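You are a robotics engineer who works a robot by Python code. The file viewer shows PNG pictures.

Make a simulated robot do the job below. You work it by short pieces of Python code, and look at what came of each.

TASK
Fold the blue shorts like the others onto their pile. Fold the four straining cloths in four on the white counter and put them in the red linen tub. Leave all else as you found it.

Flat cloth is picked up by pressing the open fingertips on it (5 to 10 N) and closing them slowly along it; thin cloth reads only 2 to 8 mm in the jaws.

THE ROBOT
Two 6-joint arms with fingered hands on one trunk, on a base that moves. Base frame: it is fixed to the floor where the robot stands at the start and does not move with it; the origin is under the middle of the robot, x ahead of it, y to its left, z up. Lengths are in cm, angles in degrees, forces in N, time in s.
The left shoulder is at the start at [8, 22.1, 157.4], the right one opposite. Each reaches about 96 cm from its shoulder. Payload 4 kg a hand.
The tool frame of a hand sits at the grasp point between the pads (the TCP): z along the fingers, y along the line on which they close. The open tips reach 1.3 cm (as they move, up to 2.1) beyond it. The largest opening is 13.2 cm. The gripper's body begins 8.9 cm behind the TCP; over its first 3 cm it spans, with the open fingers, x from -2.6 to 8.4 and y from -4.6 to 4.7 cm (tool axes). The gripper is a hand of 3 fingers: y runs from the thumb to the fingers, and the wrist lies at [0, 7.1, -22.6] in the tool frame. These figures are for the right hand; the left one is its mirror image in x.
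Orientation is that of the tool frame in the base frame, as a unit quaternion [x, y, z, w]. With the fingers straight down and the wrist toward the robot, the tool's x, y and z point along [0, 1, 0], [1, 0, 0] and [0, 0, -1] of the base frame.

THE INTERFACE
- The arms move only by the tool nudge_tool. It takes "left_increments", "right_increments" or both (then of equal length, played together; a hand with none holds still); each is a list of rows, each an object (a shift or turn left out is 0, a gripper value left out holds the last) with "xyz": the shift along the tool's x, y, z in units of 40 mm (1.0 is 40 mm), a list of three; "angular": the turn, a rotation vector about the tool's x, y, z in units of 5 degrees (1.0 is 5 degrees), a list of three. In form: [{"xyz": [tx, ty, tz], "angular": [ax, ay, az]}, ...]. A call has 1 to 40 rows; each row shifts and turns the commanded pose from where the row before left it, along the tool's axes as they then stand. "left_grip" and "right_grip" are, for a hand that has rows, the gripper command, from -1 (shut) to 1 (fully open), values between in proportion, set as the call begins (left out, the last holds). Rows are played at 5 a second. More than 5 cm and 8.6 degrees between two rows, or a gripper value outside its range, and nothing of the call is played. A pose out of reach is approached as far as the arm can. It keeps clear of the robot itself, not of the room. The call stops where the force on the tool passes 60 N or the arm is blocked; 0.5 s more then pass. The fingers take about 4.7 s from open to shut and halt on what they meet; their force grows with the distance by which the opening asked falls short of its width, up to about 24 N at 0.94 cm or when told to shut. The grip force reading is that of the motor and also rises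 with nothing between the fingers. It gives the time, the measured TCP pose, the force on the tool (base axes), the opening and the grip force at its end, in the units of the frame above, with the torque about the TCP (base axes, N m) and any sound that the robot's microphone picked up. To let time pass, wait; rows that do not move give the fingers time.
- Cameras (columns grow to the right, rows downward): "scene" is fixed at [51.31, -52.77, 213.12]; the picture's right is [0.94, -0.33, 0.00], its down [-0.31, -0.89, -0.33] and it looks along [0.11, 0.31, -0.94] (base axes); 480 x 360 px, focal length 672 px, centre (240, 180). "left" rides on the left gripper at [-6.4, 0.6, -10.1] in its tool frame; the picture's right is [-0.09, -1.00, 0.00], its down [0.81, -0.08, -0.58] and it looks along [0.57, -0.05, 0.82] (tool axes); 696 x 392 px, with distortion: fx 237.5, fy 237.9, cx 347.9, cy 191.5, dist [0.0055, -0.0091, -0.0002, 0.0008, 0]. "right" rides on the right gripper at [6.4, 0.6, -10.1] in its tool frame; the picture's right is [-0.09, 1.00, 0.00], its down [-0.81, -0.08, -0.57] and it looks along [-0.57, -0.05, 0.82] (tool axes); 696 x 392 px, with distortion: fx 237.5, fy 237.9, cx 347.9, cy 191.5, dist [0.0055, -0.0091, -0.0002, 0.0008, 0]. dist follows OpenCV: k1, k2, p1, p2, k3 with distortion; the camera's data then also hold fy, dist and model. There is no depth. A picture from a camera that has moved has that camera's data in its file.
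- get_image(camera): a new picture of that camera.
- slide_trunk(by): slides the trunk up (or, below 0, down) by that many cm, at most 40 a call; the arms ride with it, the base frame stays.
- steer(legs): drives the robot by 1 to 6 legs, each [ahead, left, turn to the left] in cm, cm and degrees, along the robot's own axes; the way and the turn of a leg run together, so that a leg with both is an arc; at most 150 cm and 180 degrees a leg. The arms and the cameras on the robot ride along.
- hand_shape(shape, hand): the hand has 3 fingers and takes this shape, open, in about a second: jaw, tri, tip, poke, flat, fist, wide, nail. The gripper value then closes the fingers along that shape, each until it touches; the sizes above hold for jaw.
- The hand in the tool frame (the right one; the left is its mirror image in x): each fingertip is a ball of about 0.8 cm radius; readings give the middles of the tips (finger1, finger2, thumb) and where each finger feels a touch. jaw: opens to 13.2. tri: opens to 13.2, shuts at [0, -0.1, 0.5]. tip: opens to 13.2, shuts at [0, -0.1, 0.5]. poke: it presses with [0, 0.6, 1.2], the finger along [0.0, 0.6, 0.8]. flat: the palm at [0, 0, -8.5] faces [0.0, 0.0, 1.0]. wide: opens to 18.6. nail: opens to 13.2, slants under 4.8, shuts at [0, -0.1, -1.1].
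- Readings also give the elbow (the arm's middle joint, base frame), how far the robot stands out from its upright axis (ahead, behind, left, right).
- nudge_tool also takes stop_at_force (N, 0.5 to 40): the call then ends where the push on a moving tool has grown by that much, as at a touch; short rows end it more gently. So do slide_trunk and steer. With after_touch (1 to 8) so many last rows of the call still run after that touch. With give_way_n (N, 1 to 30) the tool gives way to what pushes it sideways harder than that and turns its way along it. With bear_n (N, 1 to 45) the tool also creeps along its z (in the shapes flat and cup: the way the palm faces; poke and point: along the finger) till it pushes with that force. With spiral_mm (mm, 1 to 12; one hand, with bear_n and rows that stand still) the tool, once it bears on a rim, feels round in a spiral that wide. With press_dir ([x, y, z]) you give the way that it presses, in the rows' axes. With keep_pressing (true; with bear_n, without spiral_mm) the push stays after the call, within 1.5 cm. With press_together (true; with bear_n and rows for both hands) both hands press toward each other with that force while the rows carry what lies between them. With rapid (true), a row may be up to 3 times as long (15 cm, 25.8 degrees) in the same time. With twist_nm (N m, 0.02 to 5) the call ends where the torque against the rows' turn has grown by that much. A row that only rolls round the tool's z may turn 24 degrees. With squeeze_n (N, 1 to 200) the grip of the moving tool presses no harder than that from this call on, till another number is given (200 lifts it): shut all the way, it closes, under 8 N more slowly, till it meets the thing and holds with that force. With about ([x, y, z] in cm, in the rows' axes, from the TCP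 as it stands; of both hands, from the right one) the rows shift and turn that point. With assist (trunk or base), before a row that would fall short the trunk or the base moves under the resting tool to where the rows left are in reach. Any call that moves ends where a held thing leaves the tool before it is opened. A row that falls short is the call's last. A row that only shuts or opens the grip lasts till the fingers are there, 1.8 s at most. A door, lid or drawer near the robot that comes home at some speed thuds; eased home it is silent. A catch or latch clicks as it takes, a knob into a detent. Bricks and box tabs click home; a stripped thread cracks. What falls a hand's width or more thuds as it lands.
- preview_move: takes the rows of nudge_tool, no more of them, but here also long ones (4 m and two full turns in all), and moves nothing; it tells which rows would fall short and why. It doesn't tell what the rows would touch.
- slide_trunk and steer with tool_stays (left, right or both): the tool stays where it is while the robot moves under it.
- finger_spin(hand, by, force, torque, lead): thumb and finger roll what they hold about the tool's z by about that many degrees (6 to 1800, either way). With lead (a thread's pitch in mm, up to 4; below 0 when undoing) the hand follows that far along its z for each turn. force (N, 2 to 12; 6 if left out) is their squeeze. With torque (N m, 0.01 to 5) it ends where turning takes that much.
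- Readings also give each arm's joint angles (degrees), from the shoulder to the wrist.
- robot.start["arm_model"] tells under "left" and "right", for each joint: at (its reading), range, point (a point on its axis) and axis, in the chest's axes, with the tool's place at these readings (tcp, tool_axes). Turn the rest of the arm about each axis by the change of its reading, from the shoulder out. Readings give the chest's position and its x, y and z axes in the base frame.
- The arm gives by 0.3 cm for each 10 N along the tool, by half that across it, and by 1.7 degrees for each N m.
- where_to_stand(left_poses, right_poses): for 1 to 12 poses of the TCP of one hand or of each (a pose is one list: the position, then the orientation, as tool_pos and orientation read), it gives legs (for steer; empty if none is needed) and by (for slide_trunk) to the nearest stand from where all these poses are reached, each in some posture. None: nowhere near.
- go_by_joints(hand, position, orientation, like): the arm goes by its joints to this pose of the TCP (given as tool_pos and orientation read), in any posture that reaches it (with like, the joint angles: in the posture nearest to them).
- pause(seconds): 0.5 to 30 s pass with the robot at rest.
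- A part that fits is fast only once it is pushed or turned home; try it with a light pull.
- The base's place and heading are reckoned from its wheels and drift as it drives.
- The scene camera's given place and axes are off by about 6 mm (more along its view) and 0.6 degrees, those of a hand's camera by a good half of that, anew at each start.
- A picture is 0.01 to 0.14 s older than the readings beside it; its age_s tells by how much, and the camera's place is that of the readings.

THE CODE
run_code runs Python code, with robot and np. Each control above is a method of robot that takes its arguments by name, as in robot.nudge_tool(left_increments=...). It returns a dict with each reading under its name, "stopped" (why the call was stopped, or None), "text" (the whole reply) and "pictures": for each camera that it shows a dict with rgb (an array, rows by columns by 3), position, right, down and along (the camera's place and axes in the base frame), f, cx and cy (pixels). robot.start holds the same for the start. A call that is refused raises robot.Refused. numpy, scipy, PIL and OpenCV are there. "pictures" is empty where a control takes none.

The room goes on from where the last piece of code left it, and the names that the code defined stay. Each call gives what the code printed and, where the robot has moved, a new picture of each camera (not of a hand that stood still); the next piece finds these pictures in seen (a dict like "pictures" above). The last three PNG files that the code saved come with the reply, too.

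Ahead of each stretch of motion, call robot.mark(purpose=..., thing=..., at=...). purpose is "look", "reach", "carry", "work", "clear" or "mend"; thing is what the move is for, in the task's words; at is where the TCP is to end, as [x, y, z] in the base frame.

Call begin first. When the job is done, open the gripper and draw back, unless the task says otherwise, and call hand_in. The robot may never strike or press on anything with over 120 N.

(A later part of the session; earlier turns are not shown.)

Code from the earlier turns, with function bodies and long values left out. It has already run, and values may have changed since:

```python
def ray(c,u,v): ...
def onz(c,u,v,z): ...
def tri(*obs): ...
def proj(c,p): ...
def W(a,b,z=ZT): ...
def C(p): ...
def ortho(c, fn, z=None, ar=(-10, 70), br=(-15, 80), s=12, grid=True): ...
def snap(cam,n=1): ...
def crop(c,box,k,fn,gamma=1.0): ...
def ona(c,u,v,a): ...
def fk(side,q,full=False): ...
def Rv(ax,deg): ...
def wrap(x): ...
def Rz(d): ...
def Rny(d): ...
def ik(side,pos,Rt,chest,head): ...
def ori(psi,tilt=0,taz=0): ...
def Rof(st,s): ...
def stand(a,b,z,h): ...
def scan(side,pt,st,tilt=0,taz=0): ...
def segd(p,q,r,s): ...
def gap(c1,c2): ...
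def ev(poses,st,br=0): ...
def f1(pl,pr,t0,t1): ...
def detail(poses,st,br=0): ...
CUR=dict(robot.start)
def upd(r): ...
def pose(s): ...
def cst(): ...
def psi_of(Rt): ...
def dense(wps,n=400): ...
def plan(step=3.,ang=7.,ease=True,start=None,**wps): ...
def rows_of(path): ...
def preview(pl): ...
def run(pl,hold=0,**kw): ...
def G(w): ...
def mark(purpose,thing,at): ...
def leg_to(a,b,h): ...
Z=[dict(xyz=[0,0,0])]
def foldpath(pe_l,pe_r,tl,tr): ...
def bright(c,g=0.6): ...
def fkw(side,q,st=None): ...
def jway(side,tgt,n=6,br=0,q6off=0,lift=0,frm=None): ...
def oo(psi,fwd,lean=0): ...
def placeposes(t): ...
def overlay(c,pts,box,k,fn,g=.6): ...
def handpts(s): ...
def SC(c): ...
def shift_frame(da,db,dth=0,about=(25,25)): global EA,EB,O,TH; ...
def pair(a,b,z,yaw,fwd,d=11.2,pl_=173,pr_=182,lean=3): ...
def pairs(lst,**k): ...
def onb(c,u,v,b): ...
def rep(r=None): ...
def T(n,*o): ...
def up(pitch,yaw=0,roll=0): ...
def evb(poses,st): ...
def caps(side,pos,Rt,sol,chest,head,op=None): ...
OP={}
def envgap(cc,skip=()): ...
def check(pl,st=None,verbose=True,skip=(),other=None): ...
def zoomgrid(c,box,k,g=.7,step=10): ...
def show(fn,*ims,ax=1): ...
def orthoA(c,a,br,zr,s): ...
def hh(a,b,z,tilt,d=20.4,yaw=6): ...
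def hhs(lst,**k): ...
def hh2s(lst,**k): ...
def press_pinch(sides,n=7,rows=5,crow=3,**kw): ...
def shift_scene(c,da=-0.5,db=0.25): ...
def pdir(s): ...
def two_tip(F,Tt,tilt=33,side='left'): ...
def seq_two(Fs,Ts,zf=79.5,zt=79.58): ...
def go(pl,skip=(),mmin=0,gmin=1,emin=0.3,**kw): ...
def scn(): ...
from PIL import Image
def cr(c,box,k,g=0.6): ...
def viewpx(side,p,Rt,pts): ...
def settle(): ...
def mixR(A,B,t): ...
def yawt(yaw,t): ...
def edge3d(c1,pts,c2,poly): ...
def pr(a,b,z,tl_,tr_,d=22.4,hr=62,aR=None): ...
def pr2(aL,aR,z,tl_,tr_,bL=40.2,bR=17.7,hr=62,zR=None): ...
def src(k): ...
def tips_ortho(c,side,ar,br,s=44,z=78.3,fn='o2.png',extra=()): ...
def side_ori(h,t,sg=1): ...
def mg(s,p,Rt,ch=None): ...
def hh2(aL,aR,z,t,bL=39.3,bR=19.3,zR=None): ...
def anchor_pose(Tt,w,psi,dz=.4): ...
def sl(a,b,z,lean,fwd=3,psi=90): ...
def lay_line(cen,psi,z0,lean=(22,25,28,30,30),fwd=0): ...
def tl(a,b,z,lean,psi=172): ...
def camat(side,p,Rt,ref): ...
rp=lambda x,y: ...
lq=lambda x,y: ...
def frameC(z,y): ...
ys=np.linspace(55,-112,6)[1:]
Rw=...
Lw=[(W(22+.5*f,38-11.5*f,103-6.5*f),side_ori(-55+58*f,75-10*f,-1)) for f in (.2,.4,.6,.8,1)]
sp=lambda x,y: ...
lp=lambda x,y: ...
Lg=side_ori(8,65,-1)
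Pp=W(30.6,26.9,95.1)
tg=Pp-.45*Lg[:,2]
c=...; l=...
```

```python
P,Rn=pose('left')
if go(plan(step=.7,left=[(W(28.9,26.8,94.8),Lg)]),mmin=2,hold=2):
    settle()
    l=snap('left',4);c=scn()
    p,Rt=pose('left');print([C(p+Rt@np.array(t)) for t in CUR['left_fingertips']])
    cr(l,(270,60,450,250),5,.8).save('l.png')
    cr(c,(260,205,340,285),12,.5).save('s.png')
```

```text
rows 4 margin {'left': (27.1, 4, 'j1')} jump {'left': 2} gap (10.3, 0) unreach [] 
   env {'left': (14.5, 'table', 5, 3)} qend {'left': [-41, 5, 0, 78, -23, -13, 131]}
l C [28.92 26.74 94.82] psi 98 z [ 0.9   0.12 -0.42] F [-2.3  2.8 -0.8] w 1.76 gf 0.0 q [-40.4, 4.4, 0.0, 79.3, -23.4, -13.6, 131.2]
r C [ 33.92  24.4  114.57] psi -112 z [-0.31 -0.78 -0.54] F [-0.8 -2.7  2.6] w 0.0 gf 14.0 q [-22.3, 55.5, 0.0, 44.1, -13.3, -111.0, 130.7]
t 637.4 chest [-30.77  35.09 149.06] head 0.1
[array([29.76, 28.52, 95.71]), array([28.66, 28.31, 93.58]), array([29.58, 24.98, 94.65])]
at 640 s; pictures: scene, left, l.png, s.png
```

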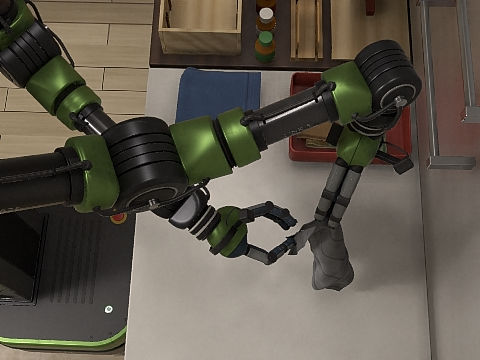

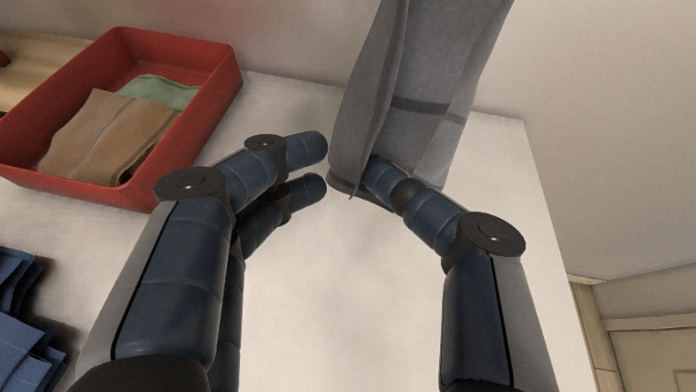

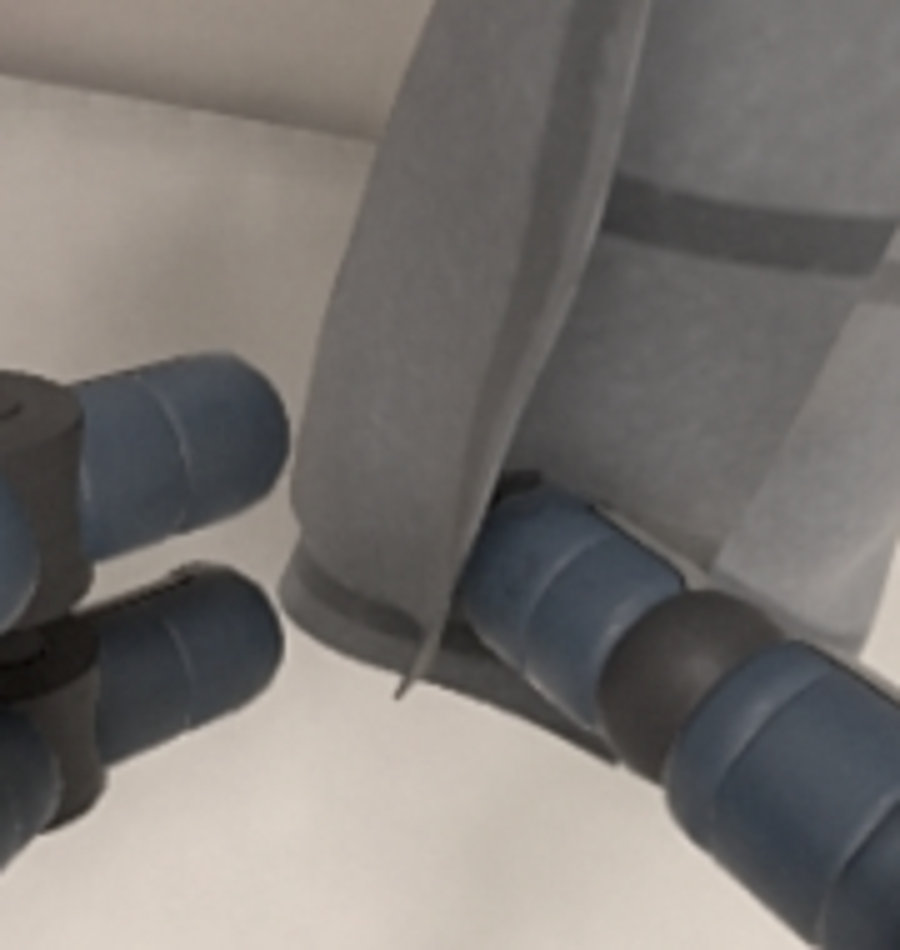

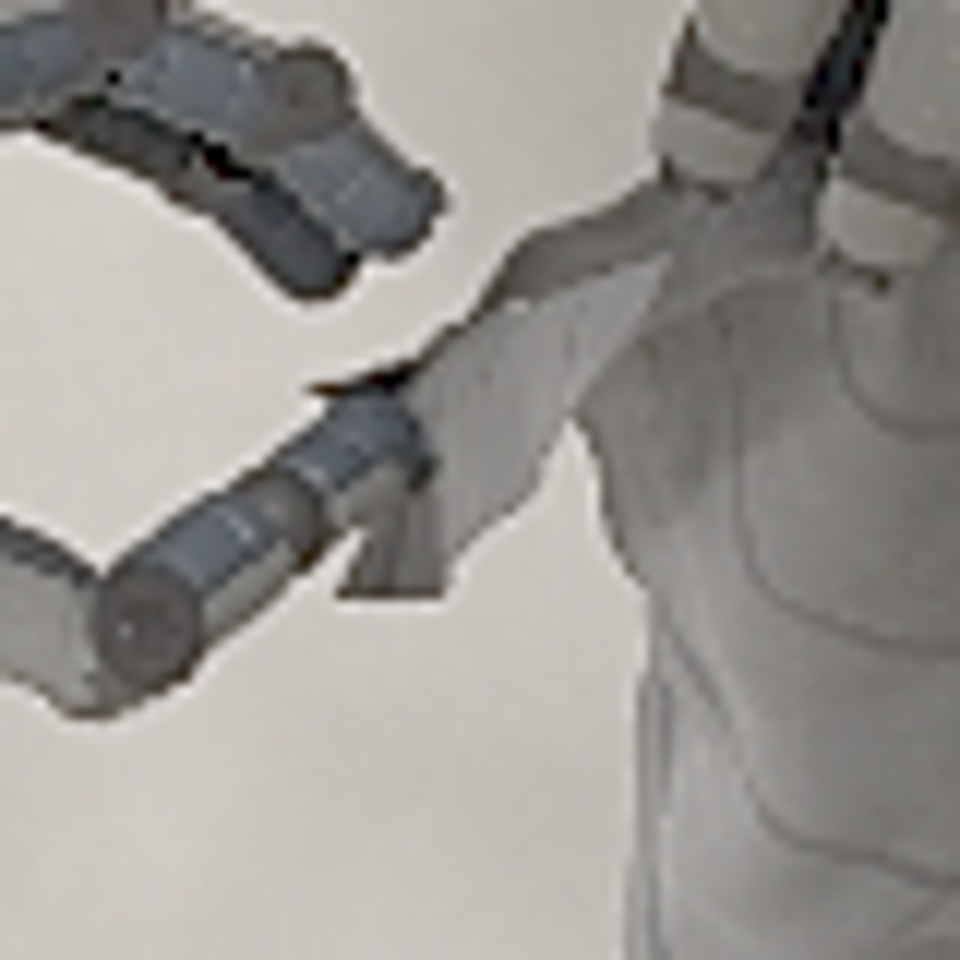

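```python
if go(plan(step=.6,left=[(W(28.95,28.6,94.65),Lg)]),mmin=2,hold=1):
    l=snap('left',4);c=scn()
    p,Rt=pose('left');print([C(p+Rt@np.array(t)) for t in CUR['left_fingertips']])
    cr(l,(270,60,450,250),5,.8).save('l.png')
    cr(c,(260,200,340,280),12,.5).save('s.png')
```

```text
rows 5 margin {'left': (25.4, 5, 'j1')} jump {'left': 2} gap (11.5, 0) unreach [] 
   env {'left': (14.3, 'table', 5, 4)} qend {'left': [-39, 3, 0, 80, -15, -13, 123]}
l C [28.91 28.61 94.6 ] psi 98 z [ 0.9   0.13 -0.42] F [-2.7  2.7 -1. ] w 1.76 gf 0.0 q [-38.6, 2.7, 0.0, 81.0, -18.1, -13.1, 125.6]
r C [ 33.92  24.4  114.57] psi -112 z [-0.31 -0.78 -0.54] F [-0.7 -2.5  2.3] w 0.0 gf 14.2 q [-22.3, 55.5, 0.0, 44.1, -13.3, -111.0, 130.7]
t 644.0 chest [-30.78  35.09 149.06] head 0.1
[array([29.73, 30.4 , 95.49]), array([28.63, 30.18, 93.35]), array([29.58, 26.86, 94.43])]
at 645 s; pictures: scene, left, l.png, s.png
```

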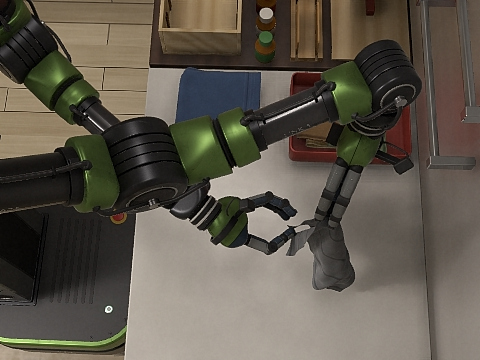

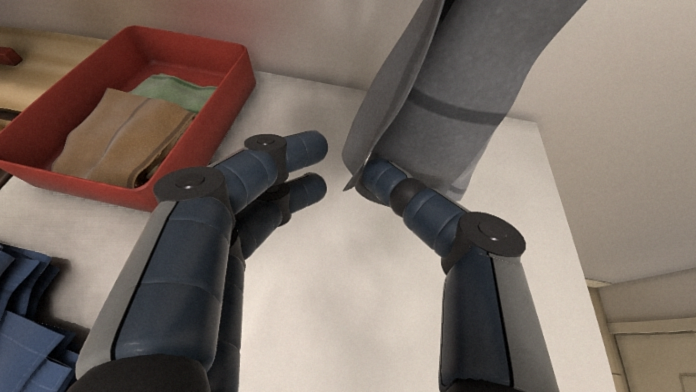

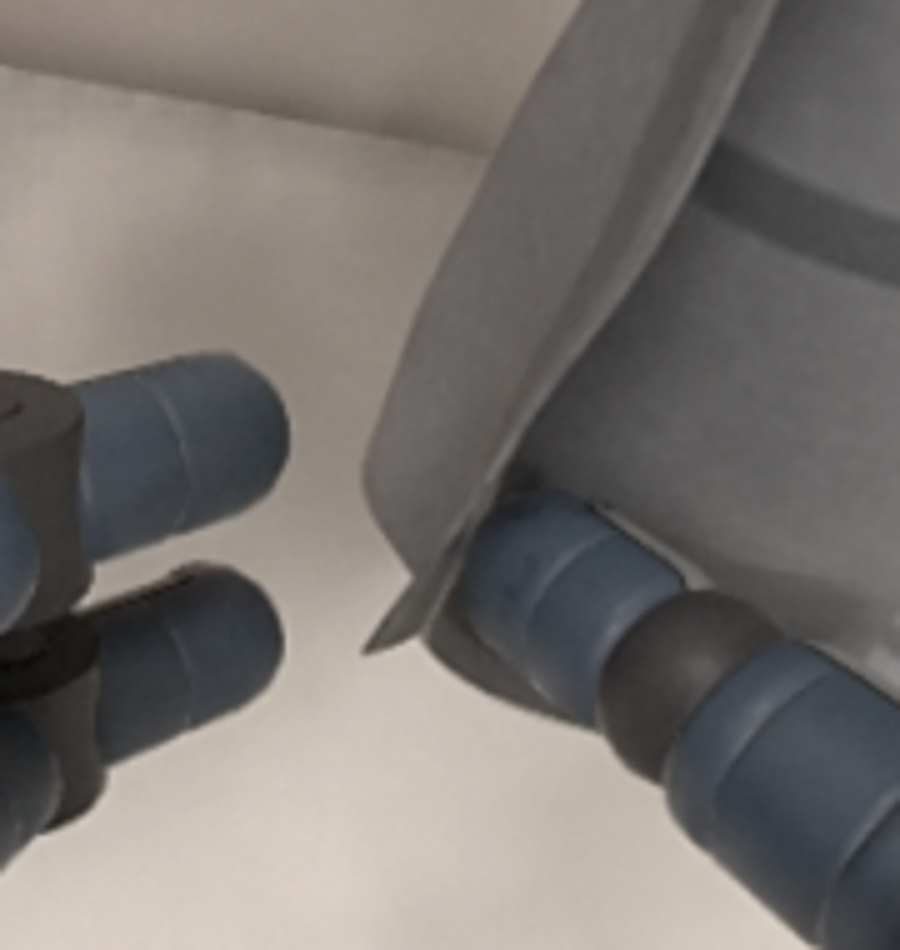

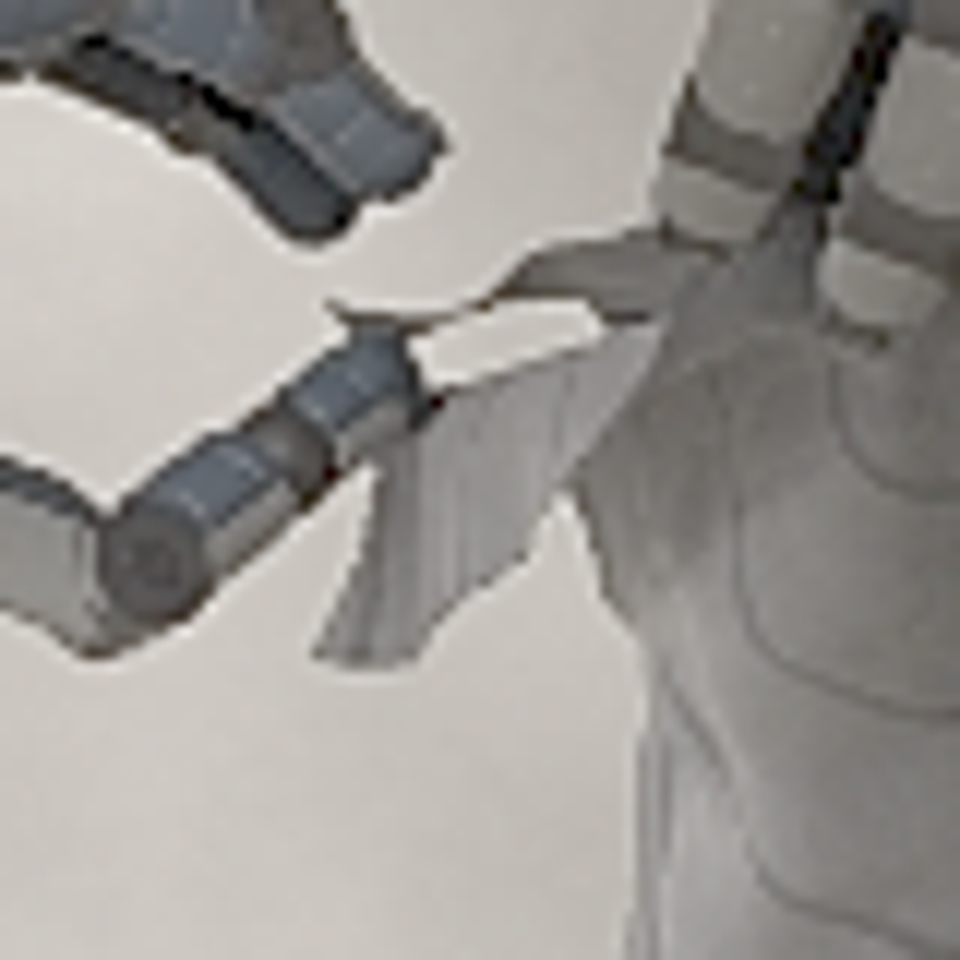

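```python
if go(plan(step=.8,left=[(W(30.45,29.2,95.1),Lg)]),mmin=2,hold=1):
    l=snap('left',4);c=scn()
    p,Rt=pose('left');print([C(p+Rt@np.array(t)) for t in CUR['left_fingertips']])
    cr(l,(270,60,450,250),5,.8).save('l.png')
    cr(c,(260,200,340,280),12,.5).save('s.png')
```

```text
rows 4 margin {'left': (25.6, 1, 'j1')} jump {'left': 4} gap (10.7, 4) unreach [] 
   env {'left': (14.3, 'table', 5, 1)} qend {'left': [-37, 5, 0, 79, -6, -13, 113]}
l C [30.47 29.21 95.14] psi 98 z [ 0.9   0.12 -0.42] F [-3.1  2.8 -1.1] w 1.76 gf 0.0 q [-36.3, 3.7, 0.0, 80.7, -5.8, -13.3, 112.8]
r C [ 33.91  24.41 114.58] psi -112 z [-0.31 -0.78 -0.54] F [-0.7 -2.5  2.2] w 0.0 gf 14.0 q [-22.3, 55.5, 0.0, 44.1, -13.3, -111.0, 130.7]
t 648.9 chest [-30.77  35.1  149.06] head 0.1
[array([31.31, 30.99, 96.03]), array([30.2 , 30.78, 93.89]), array([31.13, 27.45, 94.97])]
at 650 s; pictures: scene, left, l.png, s.png
```

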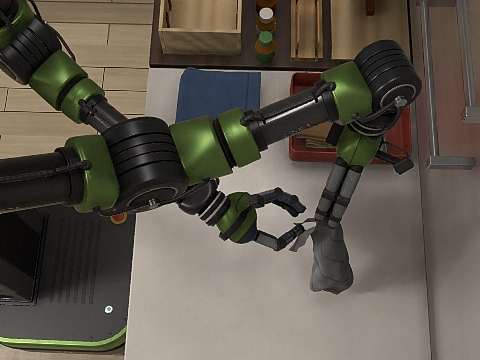

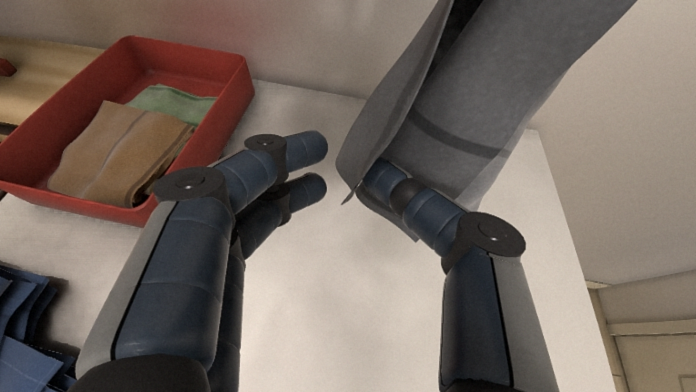

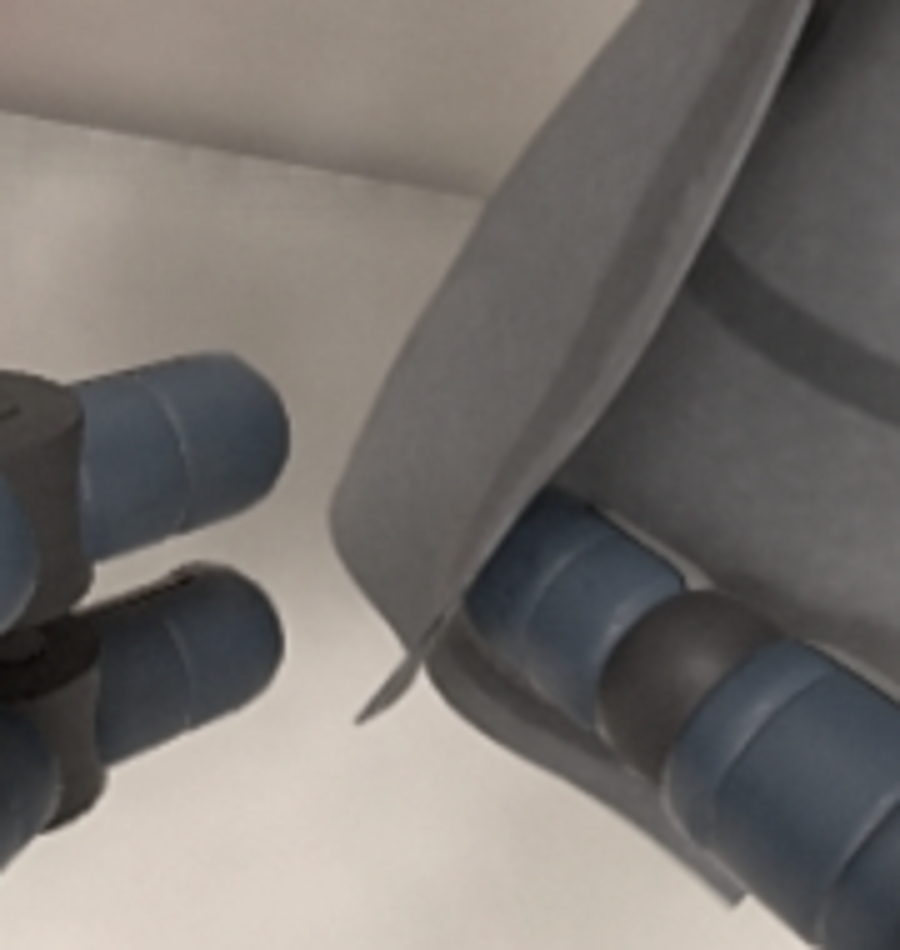

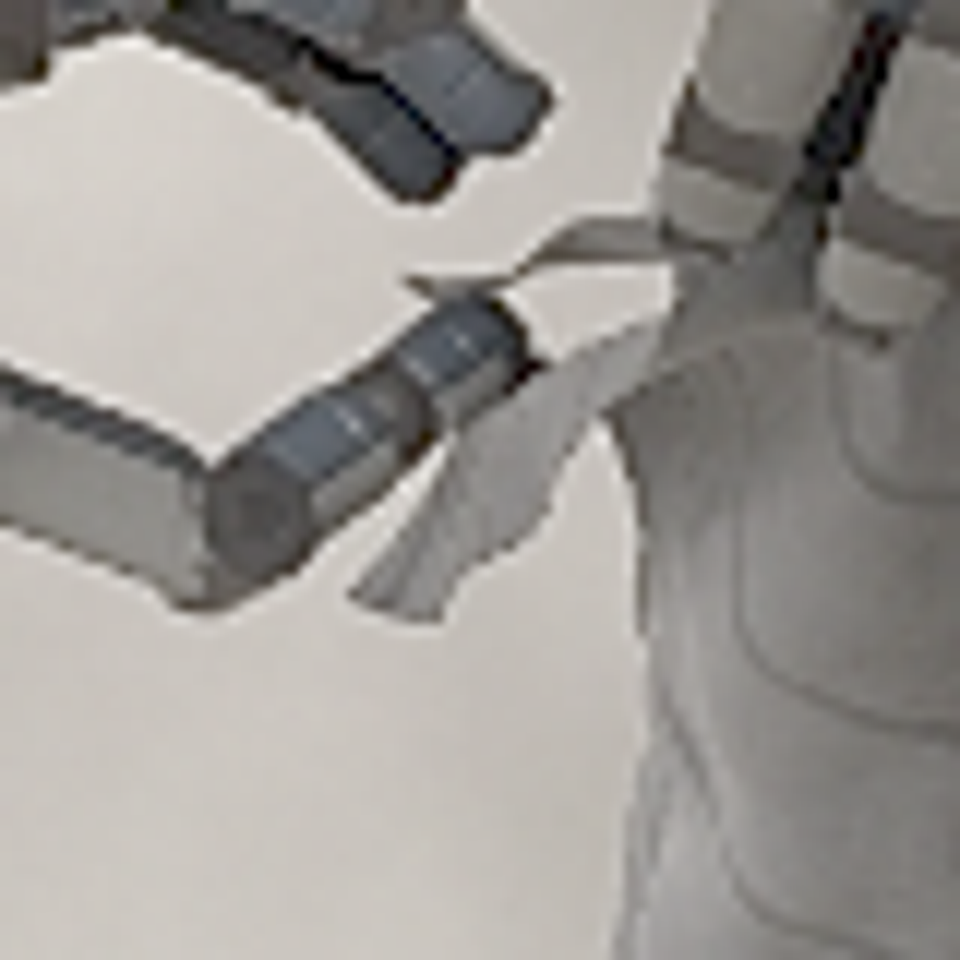

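```python
if go(plan(step=.6,left=[(W(31.25,29.8,95.3),Lg)]),mmin=2):
    l0=snap('left',2)
    r0=upd(robot.nudge_tool(left_increments=Z*2,left_grip=-1,squeeze_n=14));rep(r0);print(r0['left_fingertips']);OP['left']=.3
    l=snap('left',4);c=scn()
    Image.fromarray(np.hstack([np.array(cr(x,(290,80,430,250),5,.8)) for x in (l0,l)])).save('l.png')
    cr(c,(260,195,340,275),12,.5).save('s.png')
```

```text
rows 3 margin {'left': (26.6, 1, 'j1')} jump {'left': 2} gap (10.2, 3) unreach [] 
   env {'left': (14.8, 'table', 5, 1)} qend {'left': [-35, 5, 0, 79, -1, -13, 107]}
l C [31.21 29.82 95.27] psi 98 z [ 0.9   0.12 -0.42] F [-2.9  3.2 -1. ] w 1.76 gf 0.1 q [-34.9, 4.1, 0.0, 80.6, -0.4, -13.4, 107.1]
r C [ 33.91  24.41 114.58] psi -112 z [-0.31 -0.78 -0.54] F [-0.6 -2.2  2.1] w 0.0 gf 13.9 q [-22.3, 55.5, 0.0, 44.2, -13.3, -111.1, 130.7]
t 653.6 chest [-30.77  35.1  149.06] head 0.1
l C [31.21 29.84 95.27] psi 98 z [ 0.9   0.12 -0.42] F [-2.7  2.9 -0.7] w 0.0 gf 14.0 q [-34.9, 4.1, 0.0, 80.6, -0.3, -13.4, 107.1]
r C [ 33.9   24.4  114.56] psi -112 z [-0.31 -0.78 -0.54] F [-1.1 -2.6  1.8] w 0.0 gf 13.8 q [-22.3, 55.5, 0.0, 44.1, -13.3, -111.0, 130.7]
t 656.1 chest [-30.77  35.1  149.06] head 0.1
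[[-1.22, 0.24, 0.62], [1.22, 0.4, 0.66], [-0.02, -0.71, 0.53]]
at 656 s; pictures: scene, left, l.png, s.png
```

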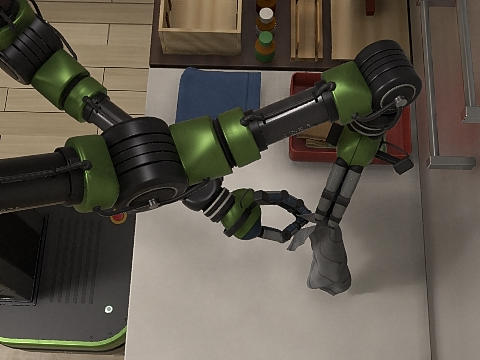

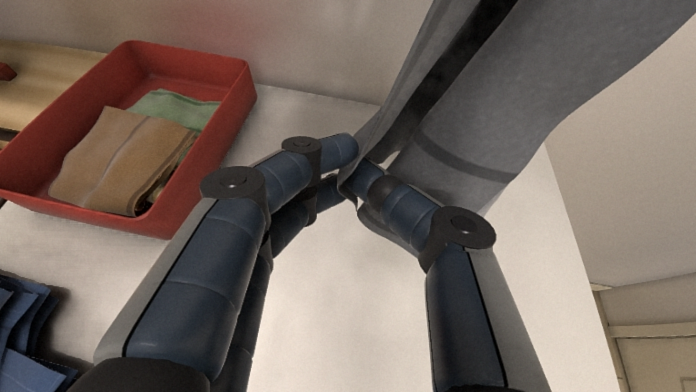

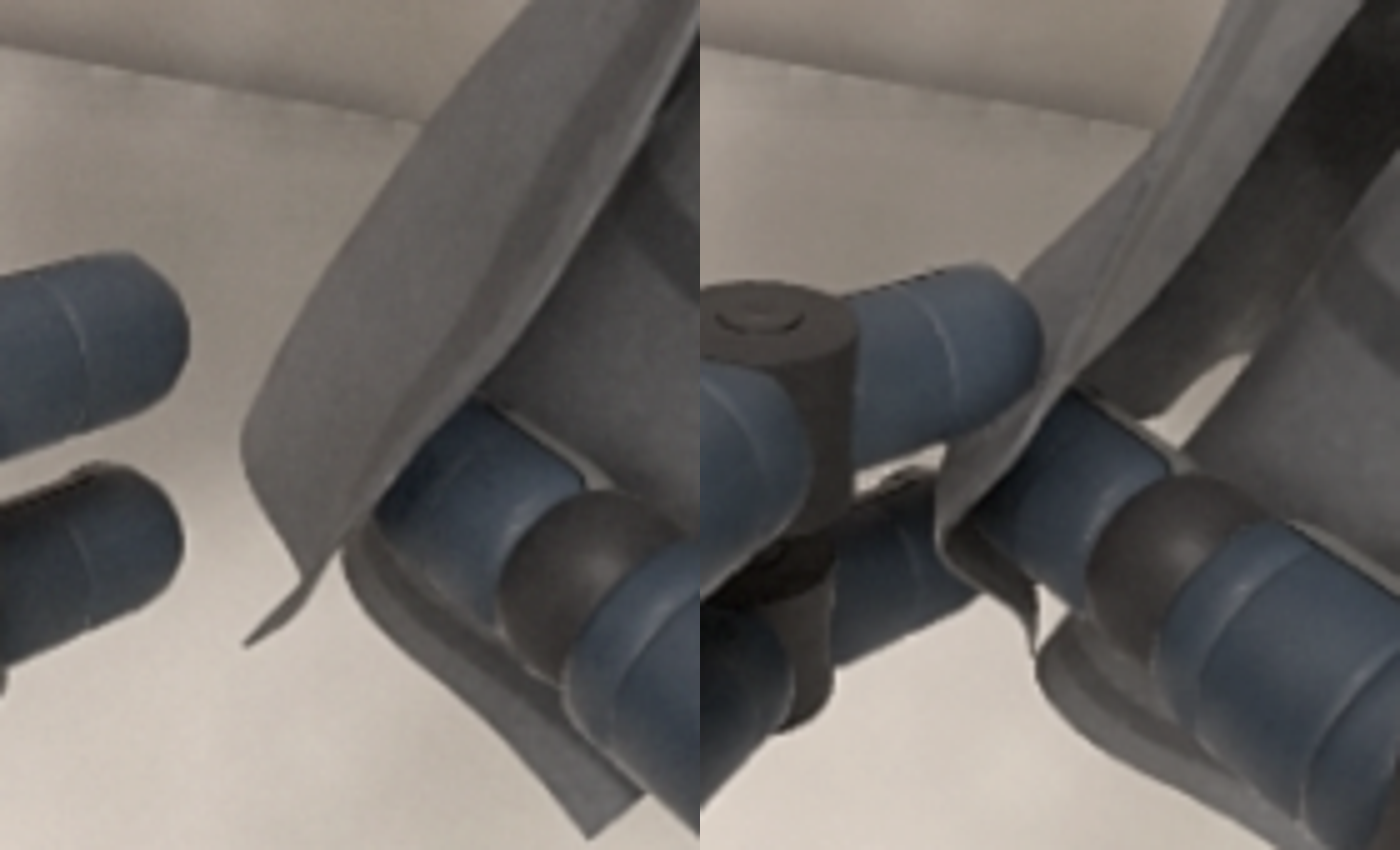

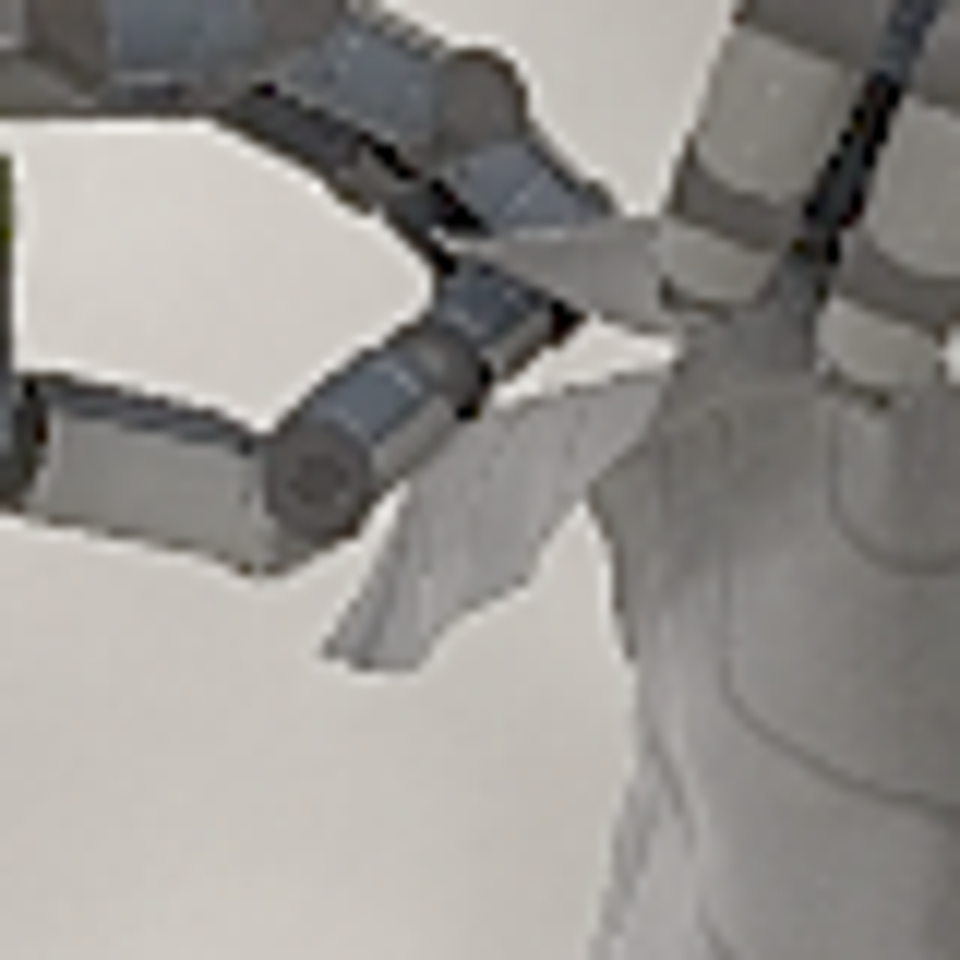

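```python
L1,R1=hh(23.5,29.3,116,78,d=21.2)
Rl0=pose('left')[1]
Rw=[(W(35,23.5,114.6),yawt(-80,68)),(W(32,21.5,115),yawt(-45,74)),(W(27.3,19.7,115.6),yawt(-16,78)),R1]
Lw=[(W(29.7,33,97.5),mixR(Rl0,L1[1],.2)),(W(27.3,36.5,102.5),mixR(Rl0,L1[1],.5)),(W(25,39,109),mixR(Rl0,L1[1],.78)),L1]
plx=plan(step=2.5,left=Lw,right=Rw)
dd=[round(float(np.linalg.norm(a[0]-b[0])),1) for a,b in zip(plx['left'],plx['right'])];print(dd)
mark('work','grey straining cloth',L1[0])
if max(dd)<21.4 and go(plx,mmin=2,hold=1):
    settle()
    r=snap('right',2); l=snap('left',2); c=scn()
    print(CUR['left_fingertips'],CUR['right_fingertips'])
    cr(c,(190,110,320,290),6).save('s.png')
    cr(l,(0,0,696,392),2,.7).save('l.png');cr(r,(0,0,696,392),2,.5).save('r.png')
```

```text
[20.2, 20.3, 20.3, 20.3, 20.3, 20.3, 20.3, 20.2, 20.2, 20.1, 20.1, 20.1, 20.1, 20.2, 20.3, 20.5, 20.6, 20.8, 21.0, 21.2]
rows 19 margin {'left': (13.9, 15, 'j1'), 'right': (3.1, 5, 'j5')} jump {'left': 6, 'right': 9} gap (2.0, 12) unreach [] 
   env {'left': (15.1, 'table', 5, 1), 'right': (8.1, 'rail2', 3, 1)} qend {'left': [-30, -6, 0, 130, -14, -89, 20], 'right': [-7, -12, 0, 136, 1, -86, 1]}
l C [ 23.33  39.73 115.94] psi 1 z [ 0.97 -0.1  -0.2 ] F [-2.8  3.  -1.7] w 0.0 gf 13.7 q [-30.2, -6.7, 0.0, 130.8, -14.1, -87.9, 21.0]
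r C [ 23.48  18.7  115.99] psi -1 z [ 0.97  0.1  -0.21] F [-0.7 -0.7 -1.3] w 0.0 gf 14.1 q [-7.6, -12.0, 0.0, 136.1, 0.0, -86.1, 2.2]
t 661.2 chest [-31.01  35.03 149.06] head 0.1
[[-1.22, 0.24, 0.62], [1.22, 0.4, 0.66], [-0.1, -0.67, 0.41]] [[1.16, 0.58, 0.74], [-1.23, 0.29, 0.61], [0.05, -0.48, 0.5]]
at 663 s; pictures: scene, right, left, s.png, l.png, r.png
```

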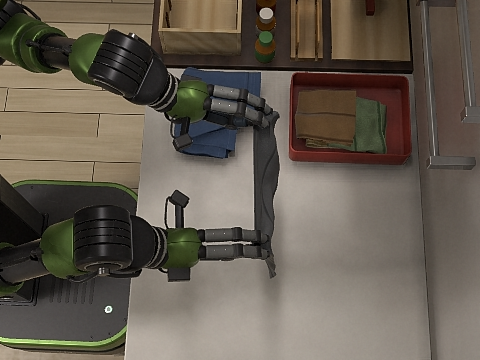

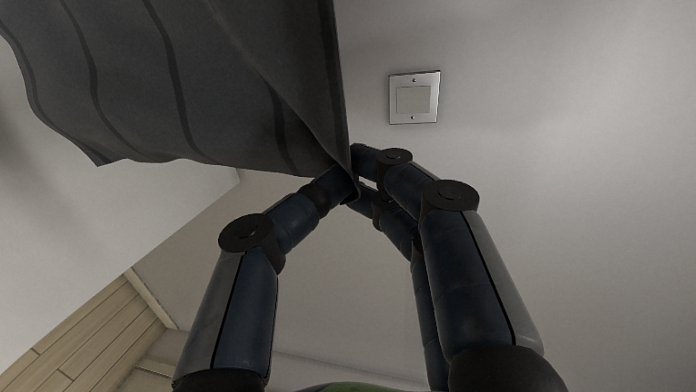

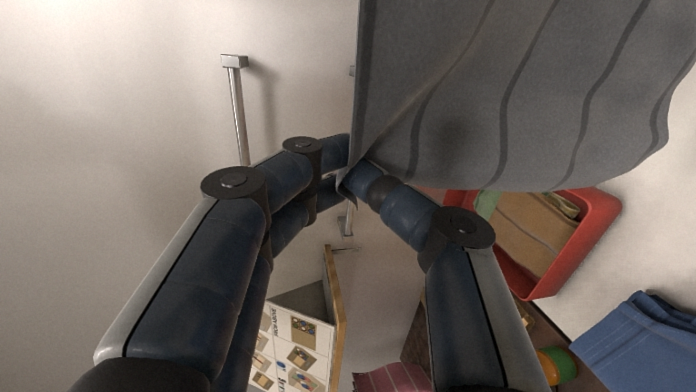

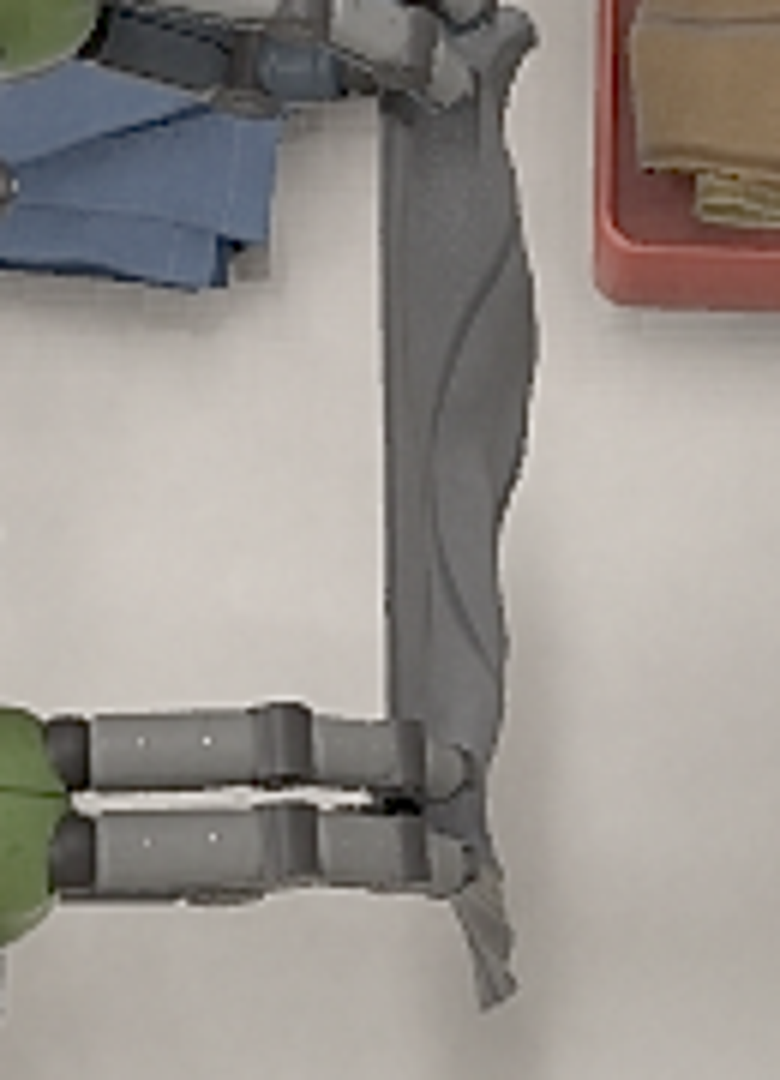

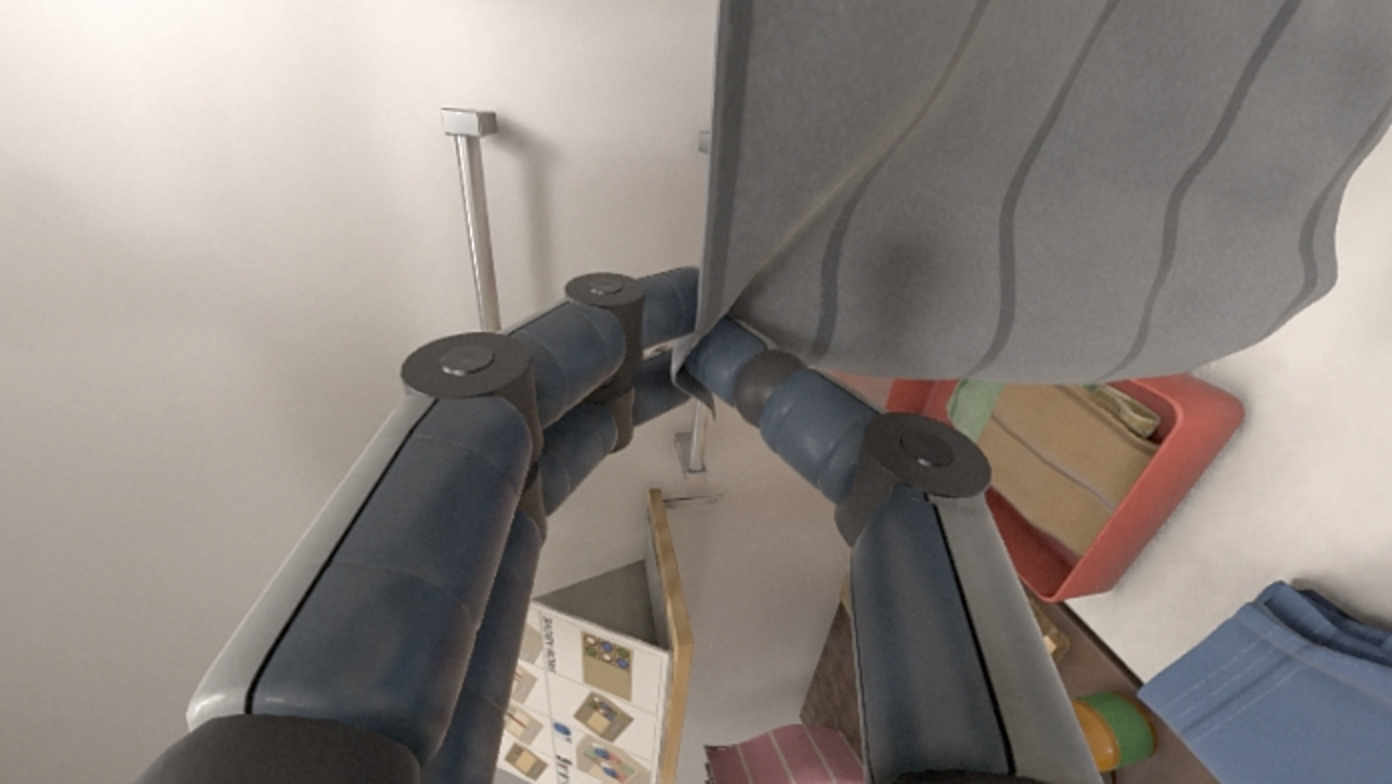

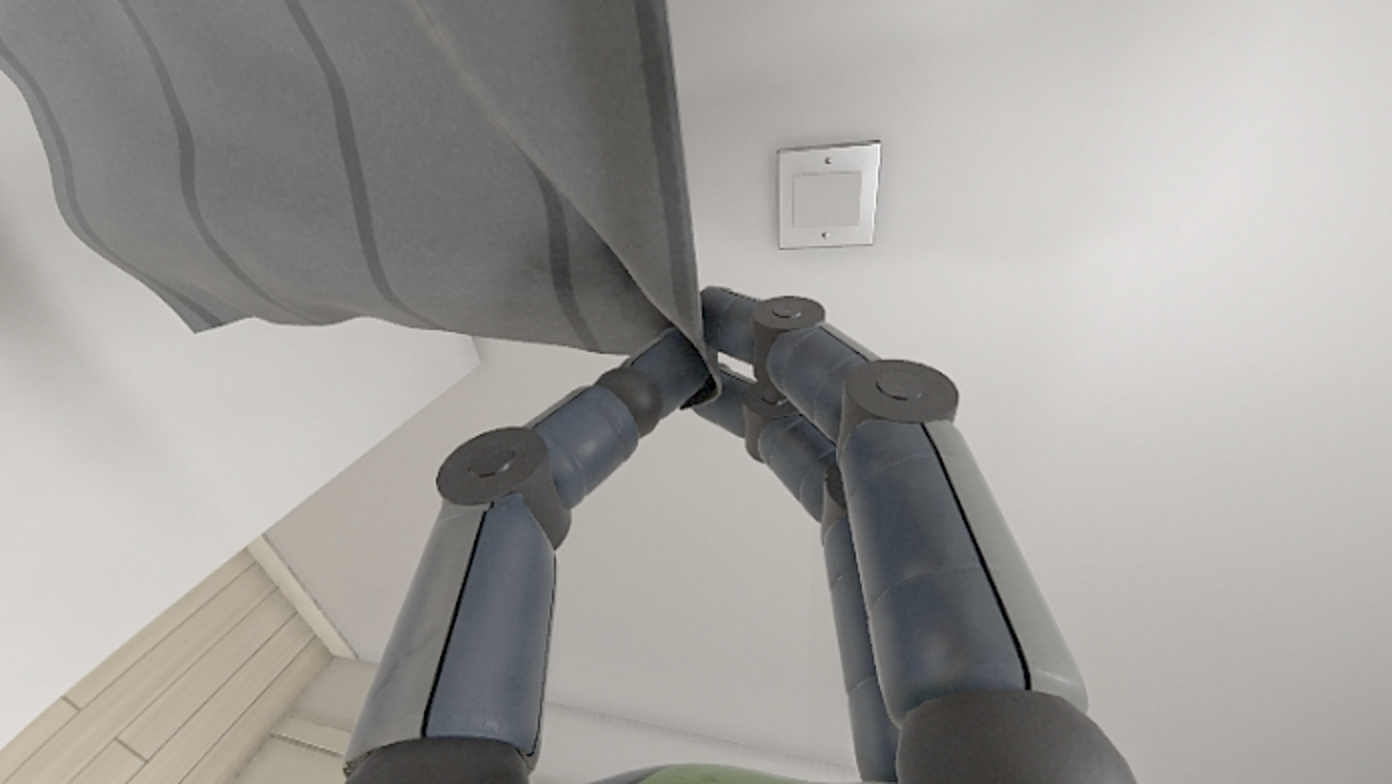

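```python
mark('work','grey straining cloth',W(23.5,29.3,104.2))
r0=upd(robot.slide_trunk(by=-11.8));rep(r0)
settle()
r=snap('right',4); l=snap('left',4); c=shift_scene(SC(snap('scene',6)),-0.6,0.35)
cr(c,(235,120,305,300),6,.5).save('s.png')
cr(l,(400,0,696,240),4,.7).save('l.png');cr(r,(0,0,296,240),4,.5).save('r.png')
```

```text
l C [ 23.32  39.73 104.22] psi 1 z [ 0.97 -0.1  -0.2 ] F [-2.4  3.2 -1.3] w 0.0 gf 14.2 q [-30.2, -6.6, 0.0, 130.9, -14.1, -88.1, 21.0]
r C [ 23.51  18.77 104.27] psi -1 z [ 0.97  0.1  -0.21] F [-0.2 -1.1 -0.8] w 0.0 gf 14.0 q [-7.8, -11.8, 0.0, 136.2, -0.1, -86.3, 2.3]
t 664.6 chest [-31.03  35.04 137.24] head 0.1
at 665 s; pictures: scene, right, left, s.png, l.png, r.png
```

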